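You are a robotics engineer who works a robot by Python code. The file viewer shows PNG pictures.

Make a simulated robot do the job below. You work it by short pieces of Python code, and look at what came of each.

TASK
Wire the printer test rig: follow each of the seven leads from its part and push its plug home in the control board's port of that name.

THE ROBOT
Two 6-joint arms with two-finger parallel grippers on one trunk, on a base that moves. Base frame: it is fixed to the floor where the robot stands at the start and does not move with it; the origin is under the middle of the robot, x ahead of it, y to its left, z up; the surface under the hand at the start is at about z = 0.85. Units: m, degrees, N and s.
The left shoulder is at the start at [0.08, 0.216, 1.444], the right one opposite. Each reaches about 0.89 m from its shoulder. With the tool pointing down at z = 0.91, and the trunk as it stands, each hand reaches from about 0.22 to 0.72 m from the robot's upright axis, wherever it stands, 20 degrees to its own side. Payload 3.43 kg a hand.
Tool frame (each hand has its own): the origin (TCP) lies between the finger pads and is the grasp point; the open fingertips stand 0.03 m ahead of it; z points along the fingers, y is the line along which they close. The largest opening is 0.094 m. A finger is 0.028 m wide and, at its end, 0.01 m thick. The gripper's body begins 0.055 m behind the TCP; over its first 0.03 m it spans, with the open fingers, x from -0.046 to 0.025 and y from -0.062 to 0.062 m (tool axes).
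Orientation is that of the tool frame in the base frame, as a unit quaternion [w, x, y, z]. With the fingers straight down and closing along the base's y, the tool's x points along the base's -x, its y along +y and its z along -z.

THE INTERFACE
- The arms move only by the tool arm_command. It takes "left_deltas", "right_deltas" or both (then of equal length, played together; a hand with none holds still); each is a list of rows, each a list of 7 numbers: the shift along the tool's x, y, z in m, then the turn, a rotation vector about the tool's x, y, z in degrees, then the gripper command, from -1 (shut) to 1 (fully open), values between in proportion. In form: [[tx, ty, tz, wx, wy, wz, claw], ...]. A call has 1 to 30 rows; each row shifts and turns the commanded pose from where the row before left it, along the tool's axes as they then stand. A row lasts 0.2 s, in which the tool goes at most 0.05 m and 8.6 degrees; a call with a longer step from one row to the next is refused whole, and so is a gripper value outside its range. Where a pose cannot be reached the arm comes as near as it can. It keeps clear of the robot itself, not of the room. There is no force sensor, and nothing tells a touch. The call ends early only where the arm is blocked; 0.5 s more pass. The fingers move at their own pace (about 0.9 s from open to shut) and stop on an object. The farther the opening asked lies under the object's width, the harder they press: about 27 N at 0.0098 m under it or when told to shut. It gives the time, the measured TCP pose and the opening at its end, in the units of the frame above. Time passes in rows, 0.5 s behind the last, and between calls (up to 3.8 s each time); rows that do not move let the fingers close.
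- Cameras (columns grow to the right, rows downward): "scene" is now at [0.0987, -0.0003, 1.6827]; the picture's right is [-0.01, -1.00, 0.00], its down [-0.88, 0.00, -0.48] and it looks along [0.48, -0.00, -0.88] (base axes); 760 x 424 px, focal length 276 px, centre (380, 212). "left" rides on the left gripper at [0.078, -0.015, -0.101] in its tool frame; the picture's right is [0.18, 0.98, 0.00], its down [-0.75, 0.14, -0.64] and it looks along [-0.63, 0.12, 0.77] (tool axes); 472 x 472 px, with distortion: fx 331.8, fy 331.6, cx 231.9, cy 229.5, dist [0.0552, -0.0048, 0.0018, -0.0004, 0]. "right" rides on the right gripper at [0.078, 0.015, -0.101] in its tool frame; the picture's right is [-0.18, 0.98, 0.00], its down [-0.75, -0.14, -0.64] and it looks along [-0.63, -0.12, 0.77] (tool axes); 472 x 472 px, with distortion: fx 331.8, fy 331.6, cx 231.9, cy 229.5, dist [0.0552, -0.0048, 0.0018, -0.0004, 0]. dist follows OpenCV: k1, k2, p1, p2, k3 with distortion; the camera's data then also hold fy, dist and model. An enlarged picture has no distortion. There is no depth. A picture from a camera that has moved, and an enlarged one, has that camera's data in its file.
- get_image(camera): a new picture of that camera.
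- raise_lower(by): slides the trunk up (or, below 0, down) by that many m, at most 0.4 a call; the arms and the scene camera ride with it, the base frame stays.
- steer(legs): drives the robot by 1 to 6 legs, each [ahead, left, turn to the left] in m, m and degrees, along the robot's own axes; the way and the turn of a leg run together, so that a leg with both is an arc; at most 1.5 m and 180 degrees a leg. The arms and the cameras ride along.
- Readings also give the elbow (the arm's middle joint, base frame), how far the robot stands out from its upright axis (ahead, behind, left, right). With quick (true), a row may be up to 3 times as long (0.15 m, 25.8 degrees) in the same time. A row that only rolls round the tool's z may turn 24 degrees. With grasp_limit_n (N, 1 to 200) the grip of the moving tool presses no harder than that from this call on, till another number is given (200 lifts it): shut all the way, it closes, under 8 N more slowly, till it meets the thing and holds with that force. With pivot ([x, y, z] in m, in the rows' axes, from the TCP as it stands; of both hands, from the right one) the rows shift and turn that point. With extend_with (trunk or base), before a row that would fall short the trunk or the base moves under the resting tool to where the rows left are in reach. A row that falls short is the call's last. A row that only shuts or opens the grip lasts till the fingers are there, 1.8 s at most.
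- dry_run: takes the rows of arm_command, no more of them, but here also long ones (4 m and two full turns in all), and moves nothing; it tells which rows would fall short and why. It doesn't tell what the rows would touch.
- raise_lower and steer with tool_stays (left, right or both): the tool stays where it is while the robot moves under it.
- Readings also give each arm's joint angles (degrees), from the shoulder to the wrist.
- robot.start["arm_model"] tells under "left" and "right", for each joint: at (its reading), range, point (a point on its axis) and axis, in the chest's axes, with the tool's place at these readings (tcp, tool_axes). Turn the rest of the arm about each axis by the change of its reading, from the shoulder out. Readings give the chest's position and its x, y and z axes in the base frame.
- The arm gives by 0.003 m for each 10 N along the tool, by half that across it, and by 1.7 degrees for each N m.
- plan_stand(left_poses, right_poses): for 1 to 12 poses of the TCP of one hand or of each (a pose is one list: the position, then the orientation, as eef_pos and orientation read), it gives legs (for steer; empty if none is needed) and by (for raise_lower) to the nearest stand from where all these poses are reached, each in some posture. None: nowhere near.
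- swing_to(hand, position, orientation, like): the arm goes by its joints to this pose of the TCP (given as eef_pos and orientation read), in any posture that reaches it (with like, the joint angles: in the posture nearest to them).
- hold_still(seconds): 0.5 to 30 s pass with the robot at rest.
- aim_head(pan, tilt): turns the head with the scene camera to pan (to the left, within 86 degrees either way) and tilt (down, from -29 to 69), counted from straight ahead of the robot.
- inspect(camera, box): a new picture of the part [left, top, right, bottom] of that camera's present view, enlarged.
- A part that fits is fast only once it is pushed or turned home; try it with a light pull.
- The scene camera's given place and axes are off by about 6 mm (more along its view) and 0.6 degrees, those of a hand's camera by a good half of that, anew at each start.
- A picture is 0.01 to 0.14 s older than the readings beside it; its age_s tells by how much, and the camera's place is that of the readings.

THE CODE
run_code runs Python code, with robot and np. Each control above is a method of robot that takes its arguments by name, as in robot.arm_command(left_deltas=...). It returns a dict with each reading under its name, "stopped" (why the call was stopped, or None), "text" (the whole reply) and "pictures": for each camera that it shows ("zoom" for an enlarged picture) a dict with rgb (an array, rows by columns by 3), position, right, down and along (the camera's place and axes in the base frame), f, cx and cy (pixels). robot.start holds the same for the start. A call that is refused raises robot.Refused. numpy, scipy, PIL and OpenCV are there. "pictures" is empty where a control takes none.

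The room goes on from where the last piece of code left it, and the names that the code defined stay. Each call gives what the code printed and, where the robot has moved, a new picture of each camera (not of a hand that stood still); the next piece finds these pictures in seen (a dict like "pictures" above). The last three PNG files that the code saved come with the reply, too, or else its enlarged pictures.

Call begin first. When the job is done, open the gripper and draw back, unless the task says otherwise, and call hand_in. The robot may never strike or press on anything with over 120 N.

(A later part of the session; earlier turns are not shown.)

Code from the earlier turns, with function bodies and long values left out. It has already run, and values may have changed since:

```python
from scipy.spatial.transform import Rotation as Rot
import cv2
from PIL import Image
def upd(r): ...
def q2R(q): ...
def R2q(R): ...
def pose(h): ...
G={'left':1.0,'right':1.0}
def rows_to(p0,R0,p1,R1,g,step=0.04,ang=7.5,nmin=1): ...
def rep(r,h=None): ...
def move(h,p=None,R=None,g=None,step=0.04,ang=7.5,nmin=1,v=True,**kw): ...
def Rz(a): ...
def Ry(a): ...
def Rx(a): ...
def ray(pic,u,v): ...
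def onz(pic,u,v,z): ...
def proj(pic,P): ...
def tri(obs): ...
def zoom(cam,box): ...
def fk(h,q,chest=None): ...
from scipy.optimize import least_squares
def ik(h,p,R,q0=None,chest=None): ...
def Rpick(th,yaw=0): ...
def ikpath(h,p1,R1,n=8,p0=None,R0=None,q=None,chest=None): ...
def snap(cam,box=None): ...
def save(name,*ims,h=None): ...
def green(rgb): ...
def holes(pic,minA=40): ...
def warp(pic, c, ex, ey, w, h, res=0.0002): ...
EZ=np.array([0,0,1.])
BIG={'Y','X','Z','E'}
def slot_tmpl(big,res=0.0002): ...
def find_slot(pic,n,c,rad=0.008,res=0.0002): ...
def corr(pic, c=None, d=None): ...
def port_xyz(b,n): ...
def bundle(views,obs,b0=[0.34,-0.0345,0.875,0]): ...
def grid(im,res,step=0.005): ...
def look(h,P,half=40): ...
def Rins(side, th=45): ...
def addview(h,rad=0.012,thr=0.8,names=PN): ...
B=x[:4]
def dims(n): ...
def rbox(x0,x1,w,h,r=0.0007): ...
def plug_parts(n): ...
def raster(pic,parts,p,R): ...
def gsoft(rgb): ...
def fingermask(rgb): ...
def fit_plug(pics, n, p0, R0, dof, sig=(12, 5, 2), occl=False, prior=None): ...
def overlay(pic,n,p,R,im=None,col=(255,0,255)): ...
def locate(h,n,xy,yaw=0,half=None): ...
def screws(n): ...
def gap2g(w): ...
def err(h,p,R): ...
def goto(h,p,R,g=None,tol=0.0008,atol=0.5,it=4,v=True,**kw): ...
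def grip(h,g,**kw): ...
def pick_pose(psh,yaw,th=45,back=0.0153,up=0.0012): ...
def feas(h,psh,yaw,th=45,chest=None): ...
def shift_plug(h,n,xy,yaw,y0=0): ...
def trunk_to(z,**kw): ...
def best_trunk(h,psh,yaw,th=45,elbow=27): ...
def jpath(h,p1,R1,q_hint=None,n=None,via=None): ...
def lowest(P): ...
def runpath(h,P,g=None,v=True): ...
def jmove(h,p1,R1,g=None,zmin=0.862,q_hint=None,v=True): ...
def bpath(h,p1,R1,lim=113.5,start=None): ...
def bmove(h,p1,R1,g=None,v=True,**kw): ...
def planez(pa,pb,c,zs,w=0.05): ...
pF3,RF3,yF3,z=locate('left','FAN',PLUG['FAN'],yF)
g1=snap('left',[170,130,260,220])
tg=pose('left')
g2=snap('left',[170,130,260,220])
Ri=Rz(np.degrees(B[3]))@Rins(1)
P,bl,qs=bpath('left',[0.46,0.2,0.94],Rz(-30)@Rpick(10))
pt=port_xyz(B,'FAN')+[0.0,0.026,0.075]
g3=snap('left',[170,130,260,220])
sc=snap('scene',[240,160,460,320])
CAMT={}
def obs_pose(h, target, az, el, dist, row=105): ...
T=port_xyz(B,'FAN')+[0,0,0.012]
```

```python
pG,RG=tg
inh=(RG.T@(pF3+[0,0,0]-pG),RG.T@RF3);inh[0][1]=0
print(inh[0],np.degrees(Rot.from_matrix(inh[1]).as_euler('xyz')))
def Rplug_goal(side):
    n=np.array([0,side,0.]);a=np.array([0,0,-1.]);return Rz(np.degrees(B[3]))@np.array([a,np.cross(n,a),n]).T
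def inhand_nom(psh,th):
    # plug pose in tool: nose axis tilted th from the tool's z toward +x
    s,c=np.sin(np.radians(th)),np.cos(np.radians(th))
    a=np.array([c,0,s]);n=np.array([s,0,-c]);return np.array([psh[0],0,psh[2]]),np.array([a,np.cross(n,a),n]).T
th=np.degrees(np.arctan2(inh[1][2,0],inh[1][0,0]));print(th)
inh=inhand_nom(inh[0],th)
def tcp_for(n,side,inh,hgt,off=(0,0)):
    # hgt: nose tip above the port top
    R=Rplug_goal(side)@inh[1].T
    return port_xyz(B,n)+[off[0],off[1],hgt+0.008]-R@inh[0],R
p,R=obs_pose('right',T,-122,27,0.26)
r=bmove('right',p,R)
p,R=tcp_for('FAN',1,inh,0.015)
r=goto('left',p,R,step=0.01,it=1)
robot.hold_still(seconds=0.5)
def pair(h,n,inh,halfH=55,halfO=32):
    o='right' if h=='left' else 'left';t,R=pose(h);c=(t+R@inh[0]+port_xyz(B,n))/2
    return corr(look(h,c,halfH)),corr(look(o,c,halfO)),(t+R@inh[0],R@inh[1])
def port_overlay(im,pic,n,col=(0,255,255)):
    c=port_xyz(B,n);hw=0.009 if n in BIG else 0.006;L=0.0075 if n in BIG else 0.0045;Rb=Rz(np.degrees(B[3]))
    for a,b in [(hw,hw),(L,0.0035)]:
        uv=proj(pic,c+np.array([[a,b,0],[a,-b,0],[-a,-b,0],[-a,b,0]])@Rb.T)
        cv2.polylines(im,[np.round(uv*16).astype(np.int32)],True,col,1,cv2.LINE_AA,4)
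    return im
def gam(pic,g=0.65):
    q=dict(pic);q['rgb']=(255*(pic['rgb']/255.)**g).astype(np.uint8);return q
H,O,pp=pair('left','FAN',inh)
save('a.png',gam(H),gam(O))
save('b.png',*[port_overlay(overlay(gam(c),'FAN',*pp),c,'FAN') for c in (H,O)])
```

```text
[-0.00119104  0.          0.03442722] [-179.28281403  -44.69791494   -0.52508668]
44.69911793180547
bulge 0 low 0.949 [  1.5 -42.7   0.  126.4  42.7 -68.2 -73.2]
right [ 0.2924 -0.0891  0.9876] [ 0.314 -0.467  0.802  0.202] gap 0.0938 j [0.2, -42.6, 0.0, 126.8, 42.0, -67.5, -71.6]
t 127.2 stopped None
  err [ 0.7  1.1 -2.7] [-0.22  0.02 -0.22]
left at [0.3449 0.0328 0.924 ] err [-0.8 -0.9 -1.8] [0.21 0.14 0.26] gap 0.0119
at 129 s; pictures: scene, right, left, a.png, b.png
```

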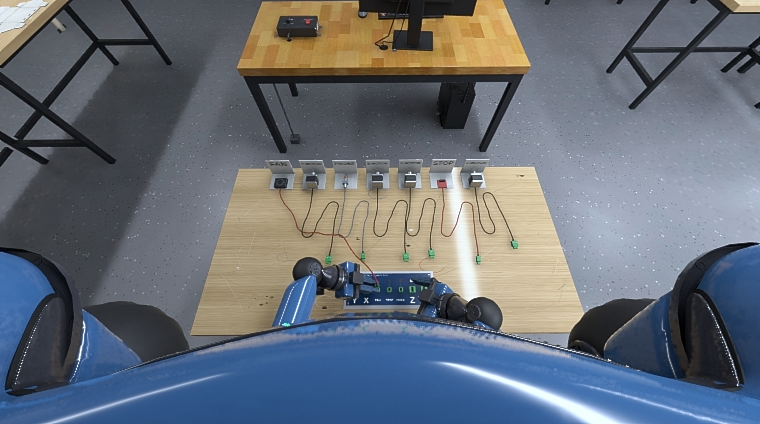

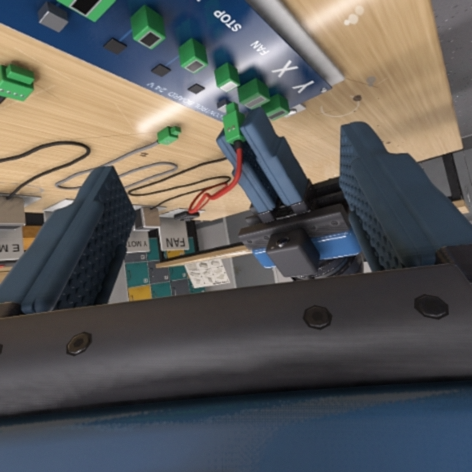

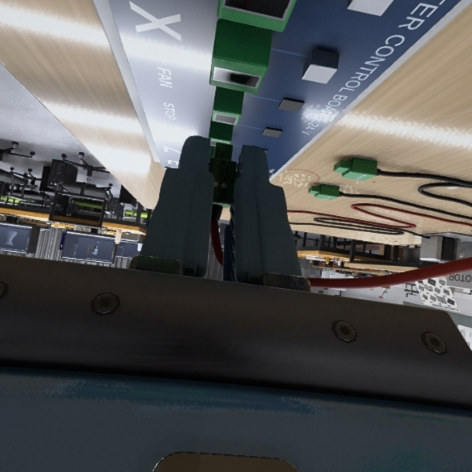

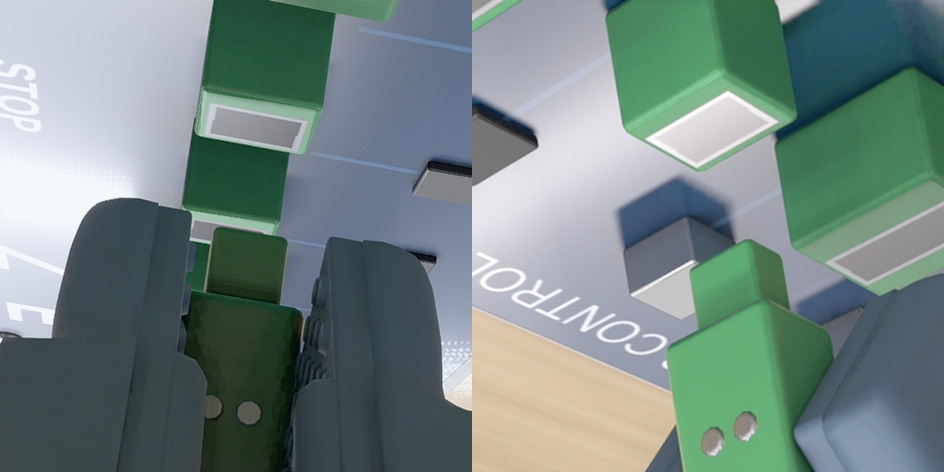

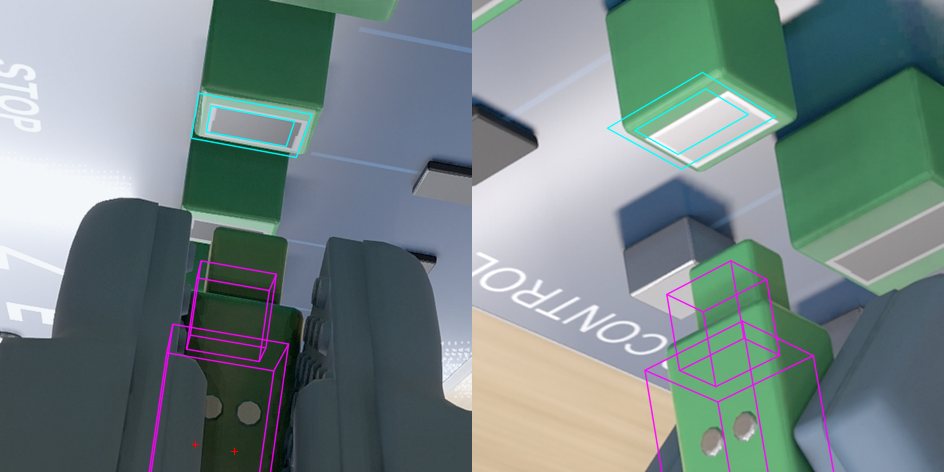

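```python
PAR=dict(r=0.0006,fw=0.00075,sr=0.00125,sh=0.0004)
def ray_box(o,P,lo,hi):
    d=P-o;d[np.abs(d)<1e-12]=1e-12
    t0=(lo-o)/d;t1=(hi-o)/d;tn=np.minimum(t0,t1).max(1);tf=np.maximum(t0,t1).min(1)
    return (tn<tf)&(tn<0.997)&(tf>0)
def seg_samples(A,Bp,k):
    s=(np.arange(k)+.5)[:,None]/k;return A+(Bp-A)*s,np.repeat(((Bp-A)/np.linalg.norm(Bp-A))[None],k,0)
def plug_samples(pic,n,p,R,tcp):
    W,w=dims(n);r=PAR['r'];parts=[rbox(-0.020,0,W,0.012,r),rbox(-0.002,0.008,w,0.006,r)]
    uvs=[proj(pic,p+P@R.T).astype(np.float32) for P in parts];hs=[cv2.convexHull(u,returnPoints=False)[:,0] for u in uvs]
    X=[];Tn=[]
    for i in(0,1):
        h=hs[i];oth=uvs[1-i][hs[1-i]]
        for a,b in zip(h,np.roll(h,1)):
            L=np.linalg.norm(uvs[i][a]-uvs[i][b])
            if L<12: continue
            x_,t_=seg_samples(parts[i][a],parts[i][b],int(L/(3 if i else 6)))
            k=[cv2.pointPolygonTest(oth,(float(u),float(v)),True)<-3 for u,v in proj(pic,p+x_@R.T)]
            X.append(x_[k]);Tn.append(t_[k])
    oc=R.T@(pic['position']-p);sg=np.sign(oc[2]);an=np.arange(16)*np.pi/8
    for s in screws(n):
        X.append(np.c_[s[0]+PAR['sr']*np.cos(an),s[1]+PAR['sr']*np.sin(an),np.full(16,sg*(0.006+PAR['sh']))]);Tn.append(np.c_[-np.sin(an),np.cos(an),0*an])
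    X=np.vstack(X);Tn=np.vstack(Tn)
    if tcp is not None:
        t,Rt=tcp;o=Rt.T@(pic['position']-t);P=(p+X@R.T-t)@Rt;hid=np.zeros(len(X),bool)
        for s in(1,-1):
            ys=sorted([s*(W/2-0.0004),s*(W/2+0.013)])
            hid|=ray_box(o,P,np.array([-.0155,ys[0],-.055]),np.array([.0155,ys[1],.031]))
        X=X[~hid];Tn=Tn[~hid]
    return X,Tn
def port_samples(pic,n,plug=None,tcp=None):
    L=(0.0075 if n in BIG else 0.0045)+PAR['fw'];Wd=0.0035+PAR['fw'];hw=0.009 if n in BIG else 0.006
    c=np.array([[L,Wd,0],[L,-Wd,0],[-L,-Wd,0],[-L,Wd,0]]);X=[];Tn=[];c0=port_xyz(B,n);Rb=Rz(np.degrees(B[3]))
    for a,b in zip(c,np.roll(c,1,0)):
        x_,t_=seg_samples(a,b,max(4,int(np.linalg.norm(proj(pic,c0+Rb@a)-proj(pic,c0+Rb@b))/4)));X.append(x_);Tn.append(t_)
    P=rbox(-hw,hw,2*hw,0.012,PAR['r'])+[0,0,-0.006];uv=proj(pic,c0+P@Rb.T).astype(np.float32);h=cv2.convexHull(uv,returnPoints=False)[:,0]
    for a,b in zip(h,np.roll(h,1)):
        Ln=np.linalg.norm(uv[a]-uv[b])
        if Ln<12 or max(P[a][2],P[b][2])<-0.004: continue
        x_,t_=seg_samples(P[a],P[b],int(Ln/6));k=x_[:,2]>-0.008;X.append(x_[k]);Tn.append(t_[k])
    X=np.vstack(X);Tn=np.vstack(Tn);Pw=c0+X@Rb.T;hid=np.zeros(len(X),bool);W,w=dims(n)
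    if plug is not None:
        p,R=plug;o=R.T@(pic['position']-p);Q=(Pw-p)@R
        hid|=ray_box(o,Q,np.array([-.02,-W/2-3e-4,-.0063]),np.array([3e-4,W/2+3e-4,.0063]))|ray_box(o,Q,np.array([0,-w/2-3e-4,-.0033]),np.array([.0083,w/2+3e-4,.0033]))
    if tcp is not None:
        t,Rt=tcp;o=Rt.T@(pic['position']-t);Q=(Pw-t)@Rt
        for s in(1,-1):
            ys=sorted([s*(W/2-0.0004),s*(W/2+0.013)])
            hid|=ray_box(o,Q,np.array([-.0155,ys[0],-.055]),np.array([.0155,ys[1],.031]))
    return Pw[~hid],Tn[~hid]@Rb.T
def grads(pic):
    f=cv2.GaussianBlur(np.sqrt(pic['rgb'].astype(np.float32)+2),(0,0),1.1)
    return cv2.Sobel(f,cv2.CV_32F,1,0)/8,cv2.Sobel(f,cv2.CV_32F,0,1)/8
def dirgrad(Gd,uv,nrm):
    sh=uv.shape[:-1];u=uv[...,0].astype(np.float32).reshape(sh[0],-1);v=uv[...,1].astype(np.float32).reshape(sh[0],-1)
    gx=cv2.remap(Gd[0],u,v,cv2.INTER_LINEAR);gy=cv2.remap(Gd[1],u,v,cv2.INTER_LINEAR)
    return np.linalg.norm(gx*nrm[:,0,None,None]+gy*nrm[:,1,None,None],axis=2)
def normals(pic,Pw,Tw):
    uv=proj(pic,Pw);d=proj(pic,Pw+Tw*1e-4)-uv;d/=np.linalg.norm(d,axis=1)[:,None];return uv,np.c_[-d[:,1],d[:,0]]
def coarse(pic,Gd,Pw,Tw,rad):
    uv,nr=normals(pic,Pw,Tw);g=np.arange(-rad,rad+1);sh=np.array(np.meshgrid(g,g)).reshape(2,-1).T
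    sc=np.minimum(dirgrad(Gd,uv[:,None]+sh[None],nr),0.5).mean(0)*(1-0.15*(sh**2).sum(1)/rad**2)
    return sh[sc.argmax()].astype(float),float(sc.max())
def snap_edges(pic,Gd,Pw,Tw,k,shift=(0,0)):
    uv,nr=normals(pic,Pw,Tw);uv=uv+shift;s=np.arange(-k,k+.01,.25)
    g=dirgrad(Gd,uv[:,None]+s[None,:,None]*nr[:,None],nr);j=(g*np.exp(-.5*(s/k)**2)).argmax(1)
    for _ in range(6):
        jl=np.clip(j-1,0,len(s)-1);jr=np.clip(j+1,0,len(s)-1);i=np.arange(len(j))
        j=np.where(g[i,jl]>g[i,j],jl,np.where(g[i,jr]>g[i,j],jr,j))
    gm=g[np.arange(len(j)),j];w=np.clip(gm/0.25,0,1)*(gm>0.04)*(j>0)*(j<len(s)-1)
    return uv+s[j][:,None]*nr,nr,w
def shiftcam(pic,d):
    q=dict(pic);q['cx']=pic['cx']+d[0];q['cy']=pic['cy']+d[1];return q
def track(pics,n,plug,tcp,rad=(25,50),man={},rot_sd=(1.5,3,1.5),v=True):
    p,R=plug;Gs=[grads(c) for c in pics];cs=[];shp=[]
    for i,(c,Gd) in enumerate(zip(pics,Gs)):
        Pw,Tw=port_samples(c,n,plug,tcp)
        d,sc=coarse(c,Gd,Pw,Tw,rad[0]) if ('port',i) not in man else (np.array(man['port',i],float),0)
        X,Tn=plug_samples(c,n,p,R,tcp)
        d2,sc2=coarse(c,Gd,p+X@R.T,Tn@R.T,rad[1]) if ('plug',i) not in man else (np.array(man['plug',i],float),0)
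        for k in(3,2):
            q,nr,w=snap_edges(c,Gd,Pw,Tw,k,d);uv=proj(c,Pw)
            d=least_squares(lambda d:w*((uv+d-q)*nr).sum(1),d,loss='cauchy',f_scale=1).x
        if v: print('cam',i,'port shift',d.round(1),round(sc,2),'plug shift',d2,round(sc2,2))
        cs.append(shiftcam(c,d));shp.append(d2-d)
    def PR(x): return p+x[:3]*1e-3,R@Rot.from_rotvec(np.radians(x[3:])).as_matrix()
    ref=p+R@[0.0,0,0];tg_=[proj(c,ref)+s for c,s in zip(cs,shp)]
    x=np.zeros(6);x[:3]=least_squares(lambda x:np.r_[np.concatenate([proj(c,ref+x*1e-3)-t for c,t in zip(cs,tg_)]),x*0.1],np.zeros(3)).x
    for k in(7,5,4,3,2.5,2):
        p1,R1=PR(x);tc=None if tcp is None else (tcp[0]+x[:3]*1e-3*0.5,tcp[1]);dat=[]
        for c,Gd in zip(cs,Gs):
            X,Tn=plug_samples(c,n,p1,R1,tc);dat.append((c,X,*snap_edges(c,Gd,p1+X@R1.T,Tn@R1.T,k)))
        def f(x):
            p1,R1=PR(x);return np.concatenate([w*((proj(c,p1+X@R1.T)-q)*nr).sum(1) for c,X,q,nr,w in dat]+[x[3:]/np.array(rot_sd)*0.7,x[:3]*0.05])
        s=least_squares(f,x,loss='cauchy',f_scale=1.0);x=s.x
    p1,R1=PR(x);return p1,R1,cs,dat,float(np.median(abs(s.fun)))
def rel(n,side,p,R):
    tip=p+R@[0.008,0,0]-port_xyz(B,n);a=np.degrees(Rot.from_matrix(R@Rplug_goal(side).T).as_rotvec())
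    print('tip rel port mm',(tip*1000).round(2),'rot deg',a.round(2));return tip,a
def show(cs,dat,n,p,R,name='b.png'):
    ims=[]
    for c,d in zip(cs,dat):
        im=port_overlay(np.ascontiguousarray(gam(c)['rgb']),c,n)
        for (u,v),w in zip(proj(c,p+d[1]@R.T),d[4]): cv2.circle(im,(int(round(u)),int(round(v))),1,(255,0,255) if w>0.2 else (255,255,0),-1)
        ims.append(im)
    save(name,*ims)
tcpL=pose('left')
p1,R1,cs,dat,m=track([H,O],'FAN',pp,tcpL);rel('FAN',1,*pp);rel('FAN',1,p1,R1);print(m)
show(cs,dat,'FAN',p1,R1)
```

```text
cam 0 port shift [5.6 0.9] 0.45 plug shift [ 14. -37.] 0.37
cam 1 port shift [20.1  8. ] 0.43 plug shift [ 18. -27.] 0.37
tip rel port mm [ 0.76  0.8  16.85] rot deg [-0.21 -0.14 -0.26]
tip rel port mm [ 0.93  1.75 12.93] rot deg [-0.01  0.1  -0.13]
0.45043172219096245
at 129 s; pictures: b.png
```

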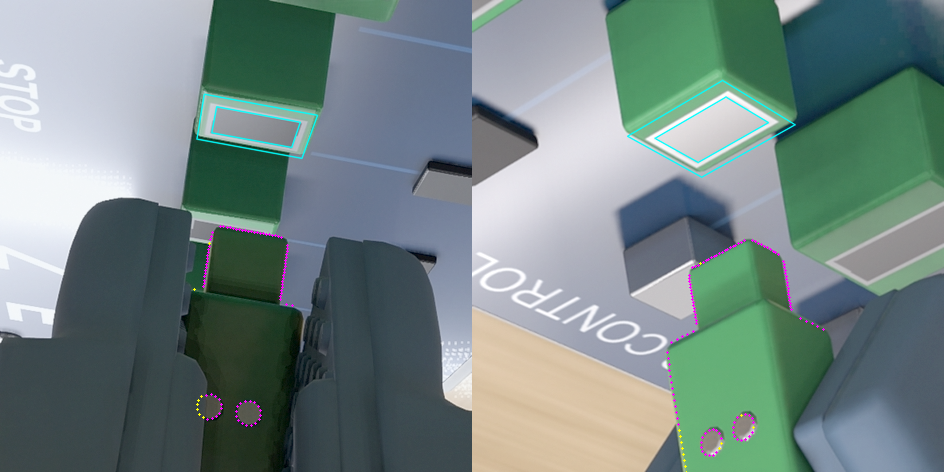

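```python
def nudge(h,d,rot=(0,0,0),n=1,piv=None,**kw):
    t,R=pose(h);d=np.array(d,float);rv=np.radians(np.array(rot,float));Rr=Rot.from_rotvec(rv).as_matrix()
    p1=t+d if piv is None else piv+d+Rr@(t-piv)
    r=upd(robot.arm_command(**{h+'_deltas':rows_to(t,R,p1,Rr@R,G[h],nmin=n)},**kw))
    if r['stopped'] or 'out of reach' in r['text']: print(r['text'])
    return r
ST={}
def measure(h,n,side,rad=(28,25),upd_inh=True,name='b.png',man={},v=False,wait=True):
    if wait: upd(robot.hold_still(seconds=0.5))
    H,O,pp=pair(h,n,ST['inh']);tcp=pose(h)
    p1,R1,cs,dat,m=track([H,O],n,pp,tcp,rad,man,v=v)
    tip,a=rel(n,side,p1,R1);show(cs,dat,n,p1,R1,name);ST['raw']=(H,O,pp,tcp);ST['plug']=(p1,R1)
    inh=(tcp[1].T@(p1-tcp[0]),tcp[1].T@R1)
    print('   med',round(m,2),'tcp',tcp[0].round(4),'inhand',(inh[0]*1000).round(1),round(np.degrees(np.arctan2(inh[1][2,0],inh[1][0,0])),1))
    if upd_inh: ST['inh']=inh
    return tip,a
ST['inh']=(tcpL[1].T@(p1-tcpL[0]),tcpL[1].T@R1)
tip,a=rel('FAN',1,p1,R1)
nudge('left',np.array([0,0,0.004])-tip,n=3)
tip,a=measure('left','FAN',1,name='a.png',v=True)
nudge('left',np.array([0,0,0.003])-tip,n=2)
tip,a=measure('left','FAN',1,v=True)
```

```text
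tip rel port mm [ 0.93  1.75 12.93] rot deg [-0.01  0.1  -0.13]
cam 0 port shift [  2.2 -14. ] 0.43 plug shift [-11. -11.] 0.33
cam 1 port shift [14.9 11.3] 0.39 plug shift [  4. -10.] 0.22
tip rel port mm [-0.43 -3.04  1.14] rot deg [ 3.35  0.62 -1.21]
   med 0.04 tcp [0.3448 0.0304 0.9128] inhand [ 0.7 -1.  39. ] 41.1
cam 0 port shift [ 0.8 -4.4] 0.45 plug shift [ 7. 11.] 0.32
cam 1 port shift [20.2  8. ] 0.41 plug shift [  6. -25.] 0.18
tip rel port mm [-1.97 -3.43  2.04] rot deg [4.46 0.69 0.42]
   med 0.0 tcp [0.3436 0.0336 0.9153] inhand [-0.8 -1.2 42.8] 40.0
at 132 s; pictures: scene, left, a.png, b.png
```

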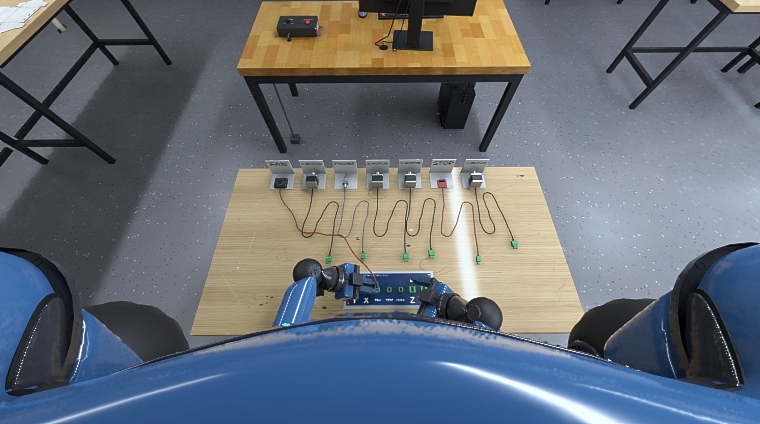

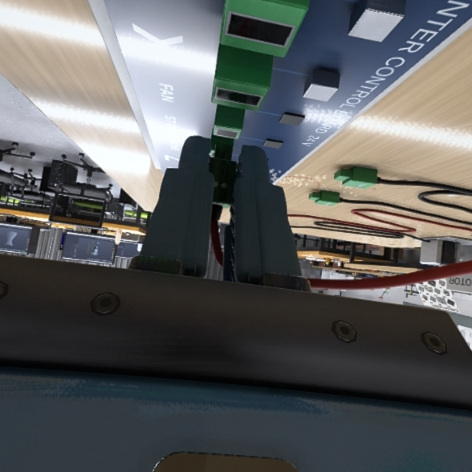

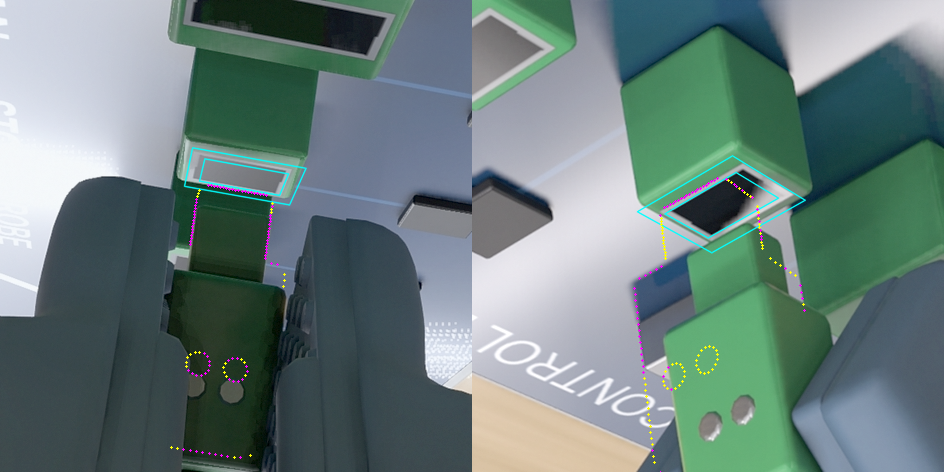

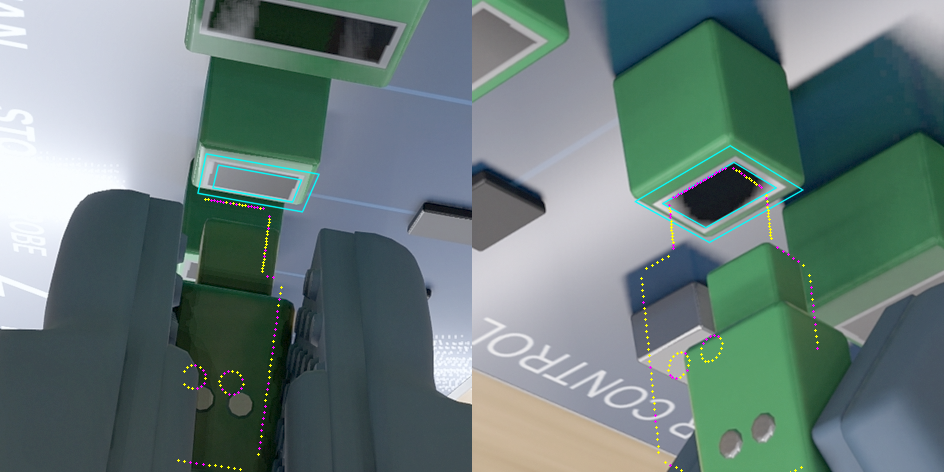

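```python
PAR['drop']=0.0003
def port_samples(pic,n,plug=None,tcp=None):
    L=(0.0075 if n in BIG else 0.0045);Wd=0.0035;hw=0.009 if n in BIG else 0.006
    X=[];Tn=[];c0=port_xyz(B,n);Rb=Rz(np.degrees(B[3]))
    for e in(0,PAR['fw']):
        c=np.array([[L+e,Wd+e,0],[L+e,-Wd-e,0],[-L-e,-Wd-e,0],[-L-e,Wd+e,0]])
        for a,b in zip(c,np.roll(c,1,0)):
            x_,t_=seg_samples(a,b,max(4,int(np.linalg.norm(proj(pic,c0+Rb@a)-proj(pic,c0+Rb@b))/5)));X.append(x_);Tn.append(t_)
    P=rbox(-hw,hw,2*hw,0.012,PAR['r'])+[0,0,-0.006-PAR['drop']];uv=proj(pic,c0+P@Rb.T).astype(np.float32);h=cv2.convexHull(uv,returnPoints=False)[:,0]
    for a,b in zip(h,np.roll(h,1)):
        Ln=np.linalg.norm(uv[a]-uv[b])
        if Ln<12 or max(P[a][2],P[b][2])<-0.004: continue
        x_,t_=seg_samples(P[a],P[b],int(Ln/4));k=x_[:,2]>-0.008;X.append(x_[k]);Tn.append(t_[k])
    X=np.vstack(X);Tn=np.vstack(Tn);Pw=c0+X@Rb.T;hid=np.zeros(len(X),bool);W,w=dims(n)
    if plug is not None:
        p,R=plug;o=R.T@(pic['position']-p);Q=(Pw-p)@R
        hid|=ray_box(o,Q,np.array([-.02,-W/2-3e-4,-.0063]),np.array([3e-4,W/2+3e-4,.0063]))|ray_box(o,Q,np.array([0,-w/2-3e-4,-.0033]),np.array([.0083,w/2+3e-4,.0033]))
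    if tcp is not None:
        t,Rt=tcp;o=Rt.T@(pic['position']-t);Q=(Pw-t)@Rt
        for s in(1,-1):
            ys=sorted([s*(W/2-0.0004),s*(W/2+0.013)])
            hid|=ray_box(o,Q,np.array([-.0155,ys[0],-.055]),np.array([.0155,ys[1],.031]))
    return Pw[~hid],Tn[~hid]@Rb.T
def gness(pic):
    f=cv2.GaussianBlur(pic['rgb'].astype(np.float32),(0,0),1.0);r,g,b=f[...,0],f[...,1],f[...,2]
    return np.clip((g-np.maximum(r,b))/(g+6)/0.15,0,1)
def samp(im,uv):
    return cv2.remap(im,uv[...,0].astype(np.float32),uv[...,1].astype(np.float32),cv2.INTER_LINEAR)
def coarse(pic,Gd,Pw,Tw,rad,c0=(0,0),extra=None):
    uv,nr=normals(pic,Pw,Tw);g=np.arange(-rad,rad+1);s0=np.array(np.meshgrid(g,g)).reshape(2,-1).T;sh=s0+np.round(c0)
    sc=np.minimum(dirgrad(Gd,uv[:,None]+sh[None],nr),0.4).mean(0)
    if extra is not None: sc=sc+extra(sh)
    sc=sc*(1-0.1*(s0**2).sum(1)/rad**2)
    return sh[sc.argmax()].astype(float),float(sc.max())
def screw_term(pic,n,p,R):
    gn=gness(pic);sg=np.sign((R.T@(pic['position']-p))[2]);an=np.arange(8)*np.pi/4;ins=[];out=[]
    for s in screws(n):
        for rr,lst in[(0.0006,ins),(0.0019,out)]:
            lst.append(np.c_[s[0]+rr*np.cos(an),s[1]+rr*np.sin(an),np.full(8,sg*0.0063)])
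    w=dims(n)[1];nose=np.array([[a,b,sg*.003] for a in(.003,.005,.007) for b in(-w/2+.001,0,w/2-.001)])
    ui,uo,un=[proj(pic,p+np.vstack(l)@R.T) for l in(ins,out,[nose])]
    return lambda sh:0.4*(samp(gn,uo[:,None]+sh[None]).mean(0)-samp(gn,ui[:,None]+sh[None]).mean(0))+0.15*samp(gn,un[:,None]+sh[None]).mean(0)
def track(pics,n,plug,tcp,rad=(25,50),man={},rot_sd=(1.0,1.0,1.0),v=True):
    p,R=plug;Gs=[grads(c) for c in pics];cs=[];shp=[];info=[]
    for i,(c,Gd) in enumerate(zip(pics,Gs)):
        X,Tn=plug_samples(c,n,p,R,tcp)
        d2,sc2=coarse(c,Gd,p+X@R.T,Tn@R.T,rad[1],extra=screw_term(c,n,p,R)) if ('plug',i) not in man else (np.array(man['plug',i],float),0)
        Pw,Tw=port_samples(c,n,plug,tcp)
        d,sc=coarse(c,Gd,Pw,Tw,rad[0]) if ('port',i) not in man else (np.array(man['port',i],float),0)
        for k in(3,2):
            q,nr,w=snap_edges(c,Gd,Pw,Tw,k,d);uv=proj(c,Pw)
            d=least_squares(lambda d:w*((uv+d-q)*nr).sum(1),d,loss='cauchy',f_scale=1).x
        inl=((w>0.3)&(abs(((uv+d-q)*nr).sum(1))<1.5)).mean();info.append(inl)
        if v: print('cam',i,'port shift',d.round(1),round(sc,2),'plug shift',d2,round(sc2,2))
        cs.append(shiftcam(c,d));shp.append(d2-d)
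    def PR(x): return p+x[:3]*1e-3,R@Rot.from_rotvec(np.radians(x[3:])).as_matrix()
    ref=p+R@[-0.004,0,0];tg_=[proj(c,ref)+s for c,s in zip(cs,shp)]
    x=np.zeros(6);x[:3]=least_squares(lambda x:np.r_[np.concatenate([proj(c,ref+x*1e-3)-t for c,t in zip(cs,tg_)]),x*0.1],np.zeros(3)).x
    for k in(6,5,4,3,2.5,2):
        p1,R1=PR(x);tc=None if tcp is None else (tcp[0]+x[:3]*1e-3*0.5,tcp[1]);dat=[]
        for c,Gd in zip(cs,Gs):
            X,Tn=plug_samples(c,n,p1,R1,tc);dat.append((c,X,*snap_edges(c,Gd,p1+X@R1.T,Tn@R1.T,k)))
        def f(x):
            p1,R1=PR(x);return np.concatenate([w*((proj(c,p1+X@R1.T)-q)*nr).sum(1) for c,X,q,nr,w in dat]+[x[3:]/np.array(rot_sd)*0.7,x[:3]*0.05])
        s=least_squares(f,x,loss='cauchy',f_scale=1.0);x=s.x
    p1,R1=PR(x)
    for c,X,q,nr,w in dat: info.append(((w>0.3)&(abs(((proj(c,p1+X@R1.T)-q)*nr).sum(1))<1.5)).mean())
    return p1,R1,cs,dat,np.round(info,2)
def measure(h,n,side,rad=(30,55),name='b.png',man={},v=False,wait=True,reuse=False):
    if reuse: H,O,_,tcp=ST['raw'];pp=(tcp[0]+tcp[1]@ST['inh'][0],tcp[1]@ST['inh'][1])
    else:
        if wait: upd(robot.hold_still(seconds=0.5))
        H,O,pp=pair(h,n,ST['inh']);tcp=pose(h)
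    p1,R1,cs,dat,m=track([H,O],n,pp,tcp,rad,man,v=v)
    tip,a=rel(n,side,p1,R1);show(cs,dat,n,p1,R1,name);ST['raw']=(H,O,pp,tcp);ST['plug']=(p1,R1)
    inh=(tcp[1].T@(p1-tcp[0]),tcp[1].T@R1);ST['inh_new']=inh;ST['ok']=bool(m.min()>0.42)
    print('   inliers',m,'OK' if ST['ok'] else 'BAD','tcp',tcp[0].round(4),'inhand',(inh[0]*1000).round(1),round(np.degrees(np.arctan2(inh[1][2,0],inh[1][0,0])),1))
    return tip,a
ST['inh']=(tcpL[1].T@(p1-tcpL[0]),tcpL[1].T@R1);print(ST['inh'][0])
tip,a=measure('left','FAN',1,reuse=True,v=True)
```

```text
[0.00225671 0.00019451 0.0365095 ]
cam 0 port shift [-3.1 -6.5] 0.38 plug shift [-8. 15.] 0.65
cam 1 port shift [17.7  9.8] 0.34 plug shift [27. 32.] 0.84
tip rel port mm [-0.76  3.08  6.52] rot deg [-0.34 -0.1  -0.2 ]
   inliers [0.66 0.67 0.63 0.65] OK tcp [0.3436 0.0336 0.9153] inhand [ 1.  -0.1 34.5] 44.8
at 132 s; pictures: b.png
```

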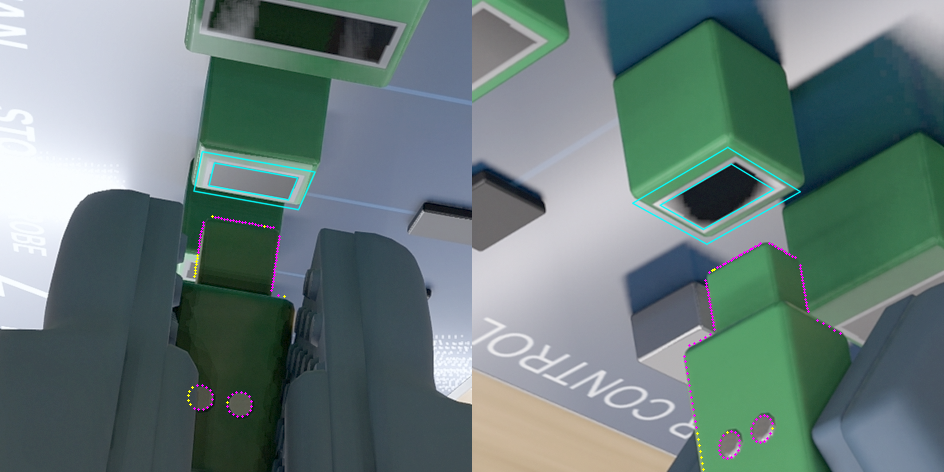

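```python
def hidden(pic,Pw,n,plug,tcp,mg=3e-4):
    hid=np.zeros(len(Pw),bool);W,w=dims(n)
    if plug is not None:
        p,R=plug;o=R.T@(pic['position']-p);Q=(Pw-p)@R
        hid|=ray_box(o,Q,np.array([-.02,-W/2-mg,-.006-mg]),np.array([mg,W/2+mg,.006+mg]))|ray_box(o,Q,np.array([0,-w/2-mg,-.003-mg]),np.array([.008+mg,w/2+mg,.003+mg]))
    if tcp is not None:
        t,Rt=tcp;o=Rt.T@(pic['position']-t);Q=(Pw-t)@Rt
        for s in(1,-1):
            ys=sorted([s*(W/2-0.0004),s*(W/2+0.013)])
            hid|=ray_box(o,Q,np.array([-.0155,ys[0],-.055]),np.array([.0155,ys[1],.031]))
    return hid
def port_shift(pic,n,plug,tcp,rad,c_init=(0,0)):
    L=(0.0075 if n in BIG else 0.0045);Wd=0.0035;c0=port_xyz(B,n);Rb=Rz(np.degrees(B[3]));fw=PAR['fw']
    def ring(e):
        out=[]
        for s in(1,-1):
            t=np.linspace(-1,1,15);out.append(np.c_[np.full(15,s*(L+e)),t*Wd,0*t])
            t=np.linspace(-1,1,21);out.append(np.c_[t*L,np.full(21,s*(Wd+e)),0*t])
        return c0+np.vstack(out)@Rb.T
    mid=ring(fw/2);k=~hidden(pic,mid,n,plug,tcp)
    um,ui,uo=[proj(pic,ring(e)[k]) for e in(fw/2,-fw/2,fw*1.4)]
    f=np.sqrt(pic['rgb'].astype(np.float32)+2);im=cv2.GaussianBlur(f[...,0]*.6+f[...,2]*.4,(0,0),0.9)
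    def score(sh):
        m=samp(im,um[:,None]+sh[None]);a=m-samp(im,ui[:,None]+sh[None]);b=m-samp(im,uo[:,None]+sh[None])
        return (np.tanh(a/1.5)+np.tanh(b/1.5)+2*np.tanh(np.minimum(a,b)/1.0)).mean(0)/4
    g=np.arange(-rad,rad+1);sh=np.array(np.meshgrid(g,g)).reshape(2,-1).T+np.round(c_init);d=sh[score(sh).argmax()]
    g=np.arange(-3,3.01,.25);sh=np.array(np.meshgrid(g,g)).reshape(2,-1).T+d;sc=score(sh);w=np.maximum(sc-0.93*sc.max(),0)
    return (sh*w[:,None]).sum(0)/w.sum(),float(sc.max())
def track(pics,n,plug,tcp,rad=(25,50),man={},rot_sd=(1.0,1.0,1.0),v=True):
    p,R=plug;Gs=[grads(c) for c in pics];cs=[];shp=[];info=[]
    for i,(c,Gd) in enumerate(zip(pics,Gs)):
        X,Tn=plug_samples(c,n,p,R,tcp)
        d2,sc2=coarse(c,Gd,p+X@R.T,Tn@R.T,rad[1],extra=screw_term(c,n,p,R)) if ('plug',i) not in man else (np.array(man['plug',i],float),0)
        d,sc=port_shift(c,n,plug,tcp,rad[0]) if ('port',i) not in man else (np.array(man['port',i],float),1)
        info.append(sc)
        if v: print('cam',i,'port shift',d.round(1),round(sc,2),'plug shift',d2,round(sc2,2))
        cs.append(shiftcam(c,d));shp.append(d2-d)
    def PR(x): return p+x[:3]*1e-3,R@Rot.from_rotvec(np.radians(x[3:])).as_matrix()
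    ref=p+R@[-0.004,0,0];tg_=[proj(c,ref)+s for c,s in zip(cs,shp)]
    x=np.zeros(6);x[:3]=least_squares(lambda x:np.r_[np.concatenate([proj(c,ref+x*1e-3)-t for c,t in zip(cs,tg_)]),x*0.1],np.zeros(3)).x
    for k in(6,5,4,3,2.5,2):
        p1,R1=PR(x);tc=None if tcp is None else (tcp[0]+x[:3]*1e-3*0.5,tcp[1]);dat=[]
        for c,Gd in zip(cs,Gs):
            X,Tn=plug_samples(c,n,p1,R1,tc);dat.append((c,X,*snap_edges(c,Gd,p1+X@R1.T,Tn@R1.T,k)))
        def f(x):
            p1,R1=PR(x);return np.concatenate([w*((proj(c,p1+X@R1.T)-q)*nr).sum(1) for c,X,q,nr,w in dat]+[x[3:]/np.array(rot_sd)*0.7,x[:3]*0.05])
        s=least_squares(f,x,loss='cauchy',f_scale=1.0);x=s.x
    p1,R1=PR(x)
    for c,X,q,nr,w in dat: info.append(((w>0.3)&(abs(((proj(c,p1+X@R1.T)-q)*nr).sum(1))<1.5)).mean())
    return p1,R1,cs,dat,np.round(info,2)
def port_overlay(im,pic,n,col=(0,255,255)):
    c=port_xyz(B,n);L=0.0075 if n in BIG else 0.0045;Rb=Rz(np.degrees(B[3]));a,b=L+PAR['fw']/2,0.0035+PAR['fw']/2
    uv=proj(pic,c+np.array([[a,b,0],[a,-b,0],[-a,-b,0],[-a,b,0]])@Rb.T)
    cv2.polylines(im,[np.round(uv*16).astype(np.int32)],True,(255,0,0),1,cv2.LINE_AA,4)
    return im
tip,a=measure('left','FAN',1,reuse=True,v=True)
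im=np.array(Image.open('b.png'));save('a.png',cv2.resize(im[120:260,170:350],None,fx=3,fy=3,interpolation=cv2.INTER_CUBIC),cv2.resize(im[120:260,625:805],None,fx=3,fy=3,interpolation=cv2.INTER_CUBIC))
```

```text
cam 0 port shift [-3.1 -7.2] 0.84 plug shift [-8. 15.] 0.65
cam 1 port shift [20.3  8. ] 0.97 plug shift [27. 32.] 0.84
tip rel port mm [-0.71  2.72  6.74] rot deg [-0.6  -0.04  0.3 ]
   inliers [0.84 0.97 0.67 0.59] OK tcp [0.3436 0.0336 0.9153] inhand [ 0.6 -0.1 34.6] 45.1
at 132 s; pictures: b.png, a.png
```

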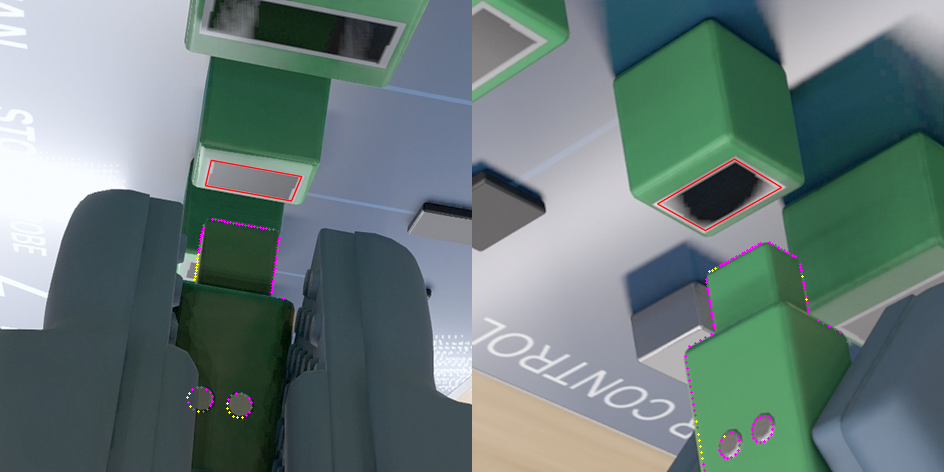

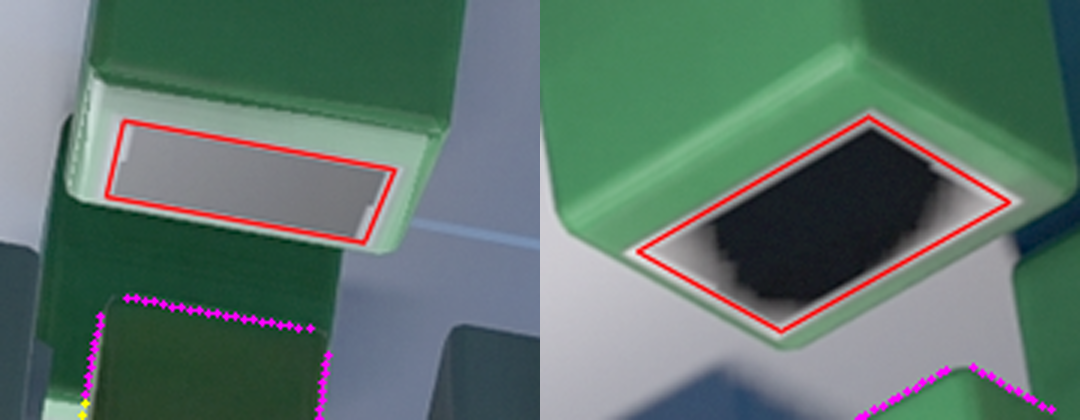

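```python
ST['inh']=inhand_nom([0.0012,0,0.0352],45)
def servo(h,n,side,tip,hgt=0.003,it=5,tol=0.00035):
    for i in range(it):
        if not ST['ok']: print('bad fit, stop');break
        e=np.array([0,0,hgt])-tip
        if abs(e[:2]).max()<tol and abs(e[2])<0.0012: print('aligned');break
        if abs(e[2])<0.0007: e[2]=0
        print(' nudge',(e*1000).round(2))
        nudge(h,e,n=2 if np.linalg.norm(e)<0.006 else 4)
        tip,a=measure(h,n,side)
    return tip
tip=servo('left','FAN',1,tip,0.004,it=4)
```

```text
nudge [ 0.71 -2.72 -2.74]
tip rel port mm [ 1.1  -0.35  3.11] rot deg [0.49 0.38 0.01]
   inliers [0.88 0.95 0.69 0.6 ] OK tcp [0.3458 0.0317 0.9118] inhand [-0.2 -0.4 35.6] 44.0
 nudge [-1.1   0.35  0.89]
tip rel port mm [0.5  0.95 4.58] rot deg [ 0.26  0.12 -0.35]
   inliers [0.77 0.93 0.75 0.74] OK tcp [0.3445 0.0331 0.9133] inhand [-0.2  0.2 35.7] 44.2
 nudge [-0.5  -0.95  0.  ]
tip rel port mm [0.38 0.83 4.57] rot deg [-0.32  0.09 -0.34]
   inliers [0.77 0.93 0.63 0.74] OK tcp [0.3443 0.0332 0.9134] inhand [-0.3  0.3 35.9] 44.9
 nudge [-0.38 -0.83  0.  ]
tip rel port mm [-0.46 -1.61  4.59] rot deg [-0.33  0.24 -0.35]
   inliers [0.79 0.86 0.56 0.68] OK tcp [0.3447 0.0296 0.9137] inhand [ 0.9 -1.  35.2] 44.6
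at 137 s; pictures: scene, left, b.png
```

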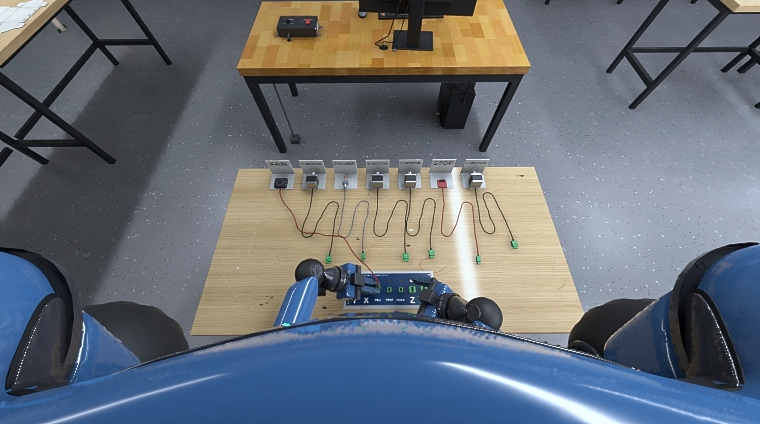

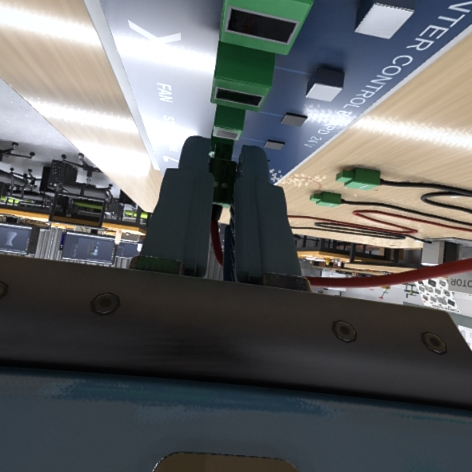

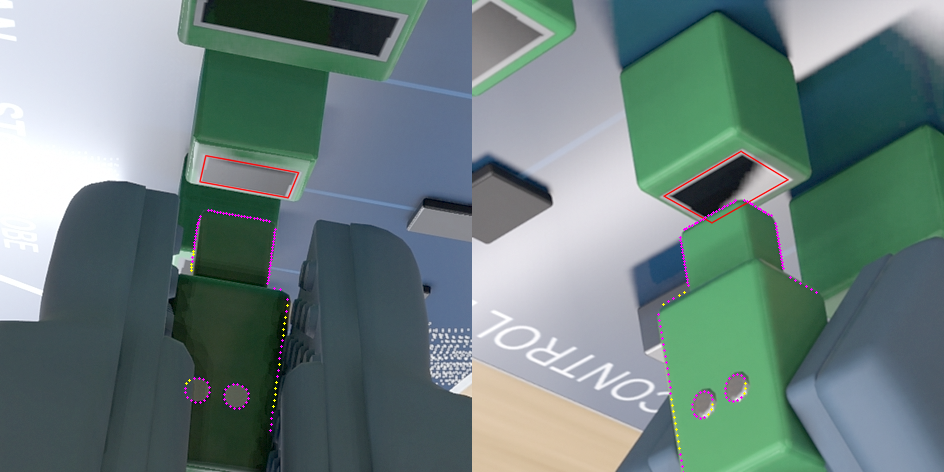

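```python
def nudges(h,ds,**kw):
    t,R=pose(h);rows=[[*map(float,R.T@np.array(d)),0,0,0,float(G[h])] for d in ds]
    r=upd(robot.arm_command(**{h+'_deltas':rows},**kw))
    if r['stopped'] or 'out of reach' in r['text']: print(r['text'])
    return r
def cyc(h,e,up=0.004):
    e=np.array(e);return nudges(h,[e*[1,1,0]+[0,0,up],[0,0,0],[0,0,(e[2]-up)/2],[0,0,(e[2]-up)/2]])
for e in [[0,0,0],[0,0,0],[0,0.0005,0],[0,0.0005,0],[0,0.0005,0],[0.0005,0,0],[0,0,0]]:
    cyc('left',e);print(e);tip,a=measure('left','FAN',1)
```

```text
[0, 0, 0]
tip rel port mm [-0.55 -1.12  5.34] rot deg [ 0.88 -0.56  0.39]
   inliers [0.76 0.83 0.59 0.67] OK tcp [0.3438 0.0306 0.9153] inhand [ 1.  -0.3 36.3] 43.4
[0, 0, 0]
tip rel port mm [ 0.04 -0.8   5.61] rot deg [-0.12 -0.02 -0.27]
   inliers [0.75 0.86 0.66 0.71] OK tcp [0.3447 0.0302 0.9158] inhand [ 1.8 -0.5 35.8] 44.4
[0, 0.0005, 0]
tip rel port mm [ 0.76 -0.53  5.06] rot deg [0.72 0.17 0.75]
   inliers [0.79 0.87 0.72 0.66] OK tcp [0.3452 0.03   0.9139] inhand [ 1.1 -0.3 34.7] 43.6
[0, 0.0005, 0]
tip rel port mm [0.76 0.26 4.96] rot deg [-0.64  0.03 -0.05]
   inliers [0.81 0.9  0.69 0.75] OK tcp [0.3446 0.0324 0.9131] inhand [-0.4  0.3 35.2] 44.9
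[0, 0.0005, 0]
tip rel port mm [-0.12 -0.69  5.74] rot deg [-0.24 -0.17 -0.21]
   inliers [0.82 0.88 0.69 0.73] OK tcp [0.3442 0.0306 0.9133] inhand [-0.3 -0.2 34.2] 44.5
[0.0005, 0, 0]
tip rel port mm [ 0.97 -0.59  5.76] rot deg [-0.28 -0.07 -0.6 ]
   inliers [0.79 0.86 0.71 0.74] OK tcp [0.3444 0.0309 0.9147] inhand [ 0.6  0.7 35.3] 44.6
[0, 0, 0]
tip rel port mm [ 0.2  -0.67  5.18] rot deg [-0.5  -0.06 -0.27]
   inliers [0.8  0.88 0.63 0.68] OK tcp [0.3449 0.0304 0.9137] inhand [ 0.6 -0.6 34.7] 44.8
at 149 s; pictures: scene, b.png
```

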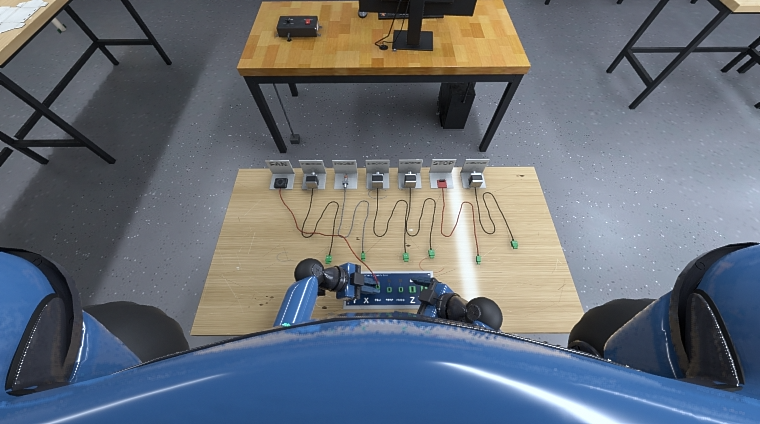

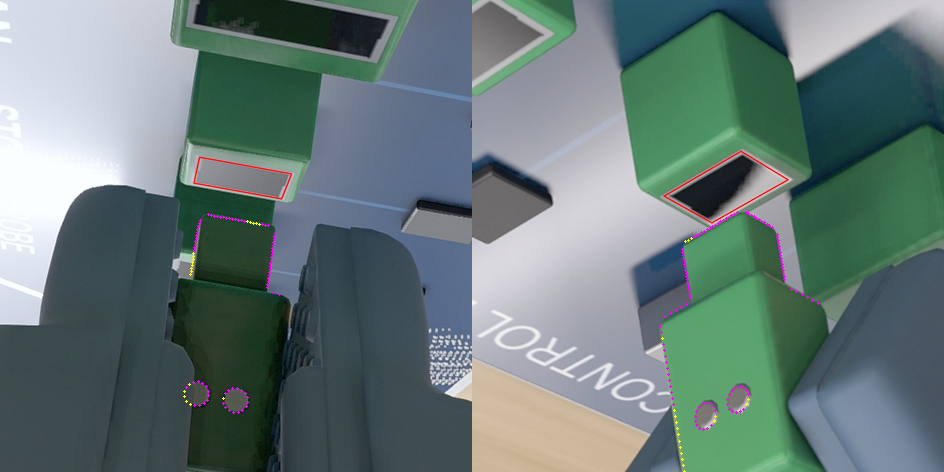

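```python
nudge('left',np.array([0,0,0.0018])-tip*[0.7,0.7,1],n=2)
tip,a=measure('left','FAN',1,name='a.png')
if ST['ok'] and abs(tip[:2]).max()<0.0009:
    nudge('left',np.array([0,0,-0.003])-tip*[0.6,0.6,1],n=3)
    tip,a=measure('left','FAN',1,v=True)
```

```text
tip rel port mm [-0.06  0.01  2.55] rot deg [-0.17  0.24  0.56]
   inliers [0.88 0.96 0.74 0.53] OK tcp [0.3447 0.0315 0.9117] inhand [ 0.5 -0.7 35.5] 44.7
cam 0 port shift [ 0.9 -5.8] 0.62 plug shift [-9.  0.] 0.5
cam 1 port shift [20.7  7.1] 0.99 plug shift [30. 11.] 0.83
tip rel port mm [-0.4  -1.15 -2.06] rot deg [-0.93  0.26 -0.43]
   inliers [0.62 0.99 0.66 0.54] OK tcp [0.3446 0.0299 0.9067] inhand [ 0.8 -0.8 34.8] 45.2
at 152 s; pictures: scene, left, a.png, b.png
```

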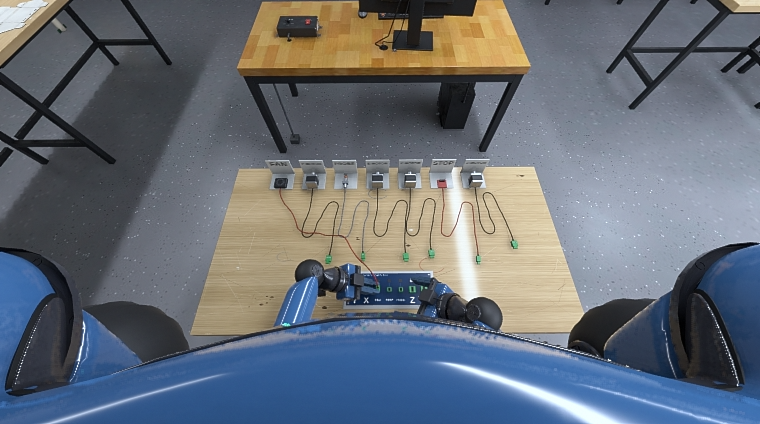

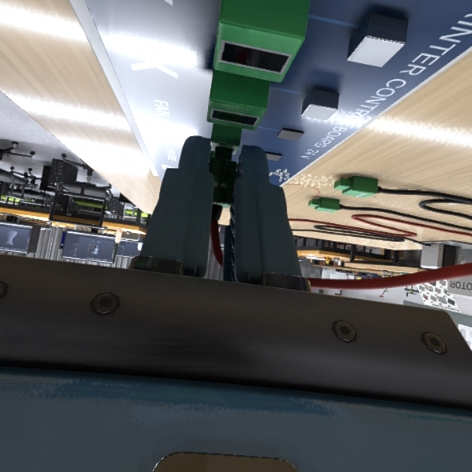

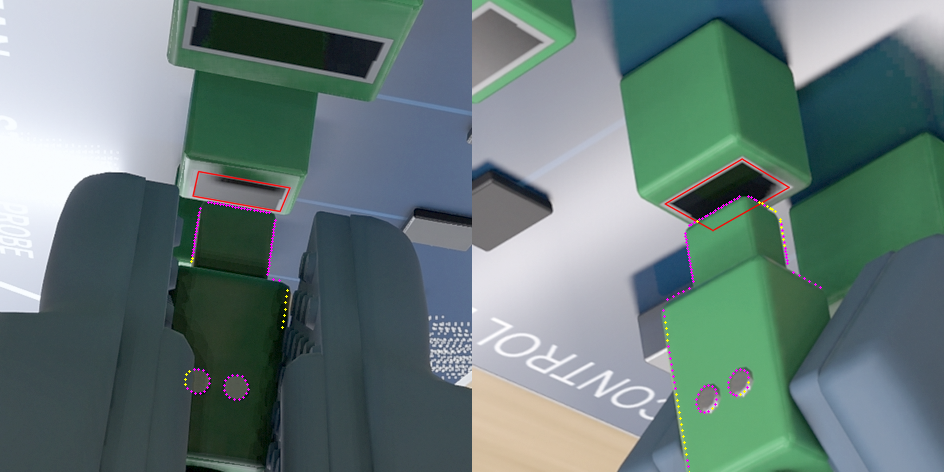

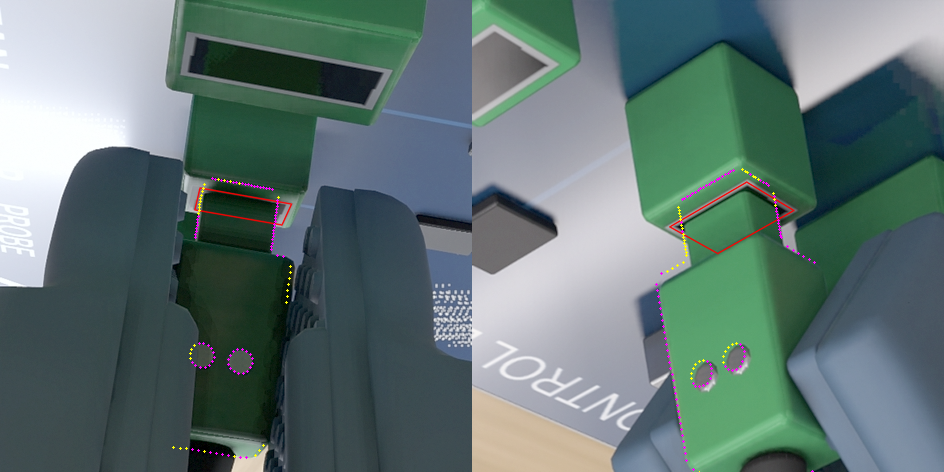

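```python
_ps=plug_samples
def plug_samples(pic,n,p,R,tcp):
    X,Tn=_ps(pic,n,p,R,tcp);k=(p+X@R.T)[:,2]>B[2]+0.0012;return X[k],Tn[k]
tip,a=measure('left','FAN',1,reuse=True)
nudge('left',[0,0,-0.004],n=3)
tip,a=measure('left','FAN',1,name='a.png',v=True)
```

```text
tip rel port mm [-0.41 -1.03 -1.98] rot deg [-0.91  0.45 -0.06]
   inliers [0.62 0.99 0.74 0.56] OK tcp [0.3446 0.0299 0.9067] inhand [ 0.8 -0.8 34.7] 45.2
cam 0 port shift [20.3 30. ] 0.43 plug shift [ 3. -5.] 0.45
cam 1 port shift [7.  7.8] 0.96 plug shift [-2.  4.] 0.87
tip rel port mm [ 0.2   4.02 -6.1 ] rot deg [ 2.94 -1.74 -0.87]
   inliers [0.43 0.96 0.57 0.25] BAD tcp [0.3441 0.0323 0.9051] inhand [ 4.4  0.  34.9] 41.0
at 153 s; pictures: scene, b.png, a.png
```

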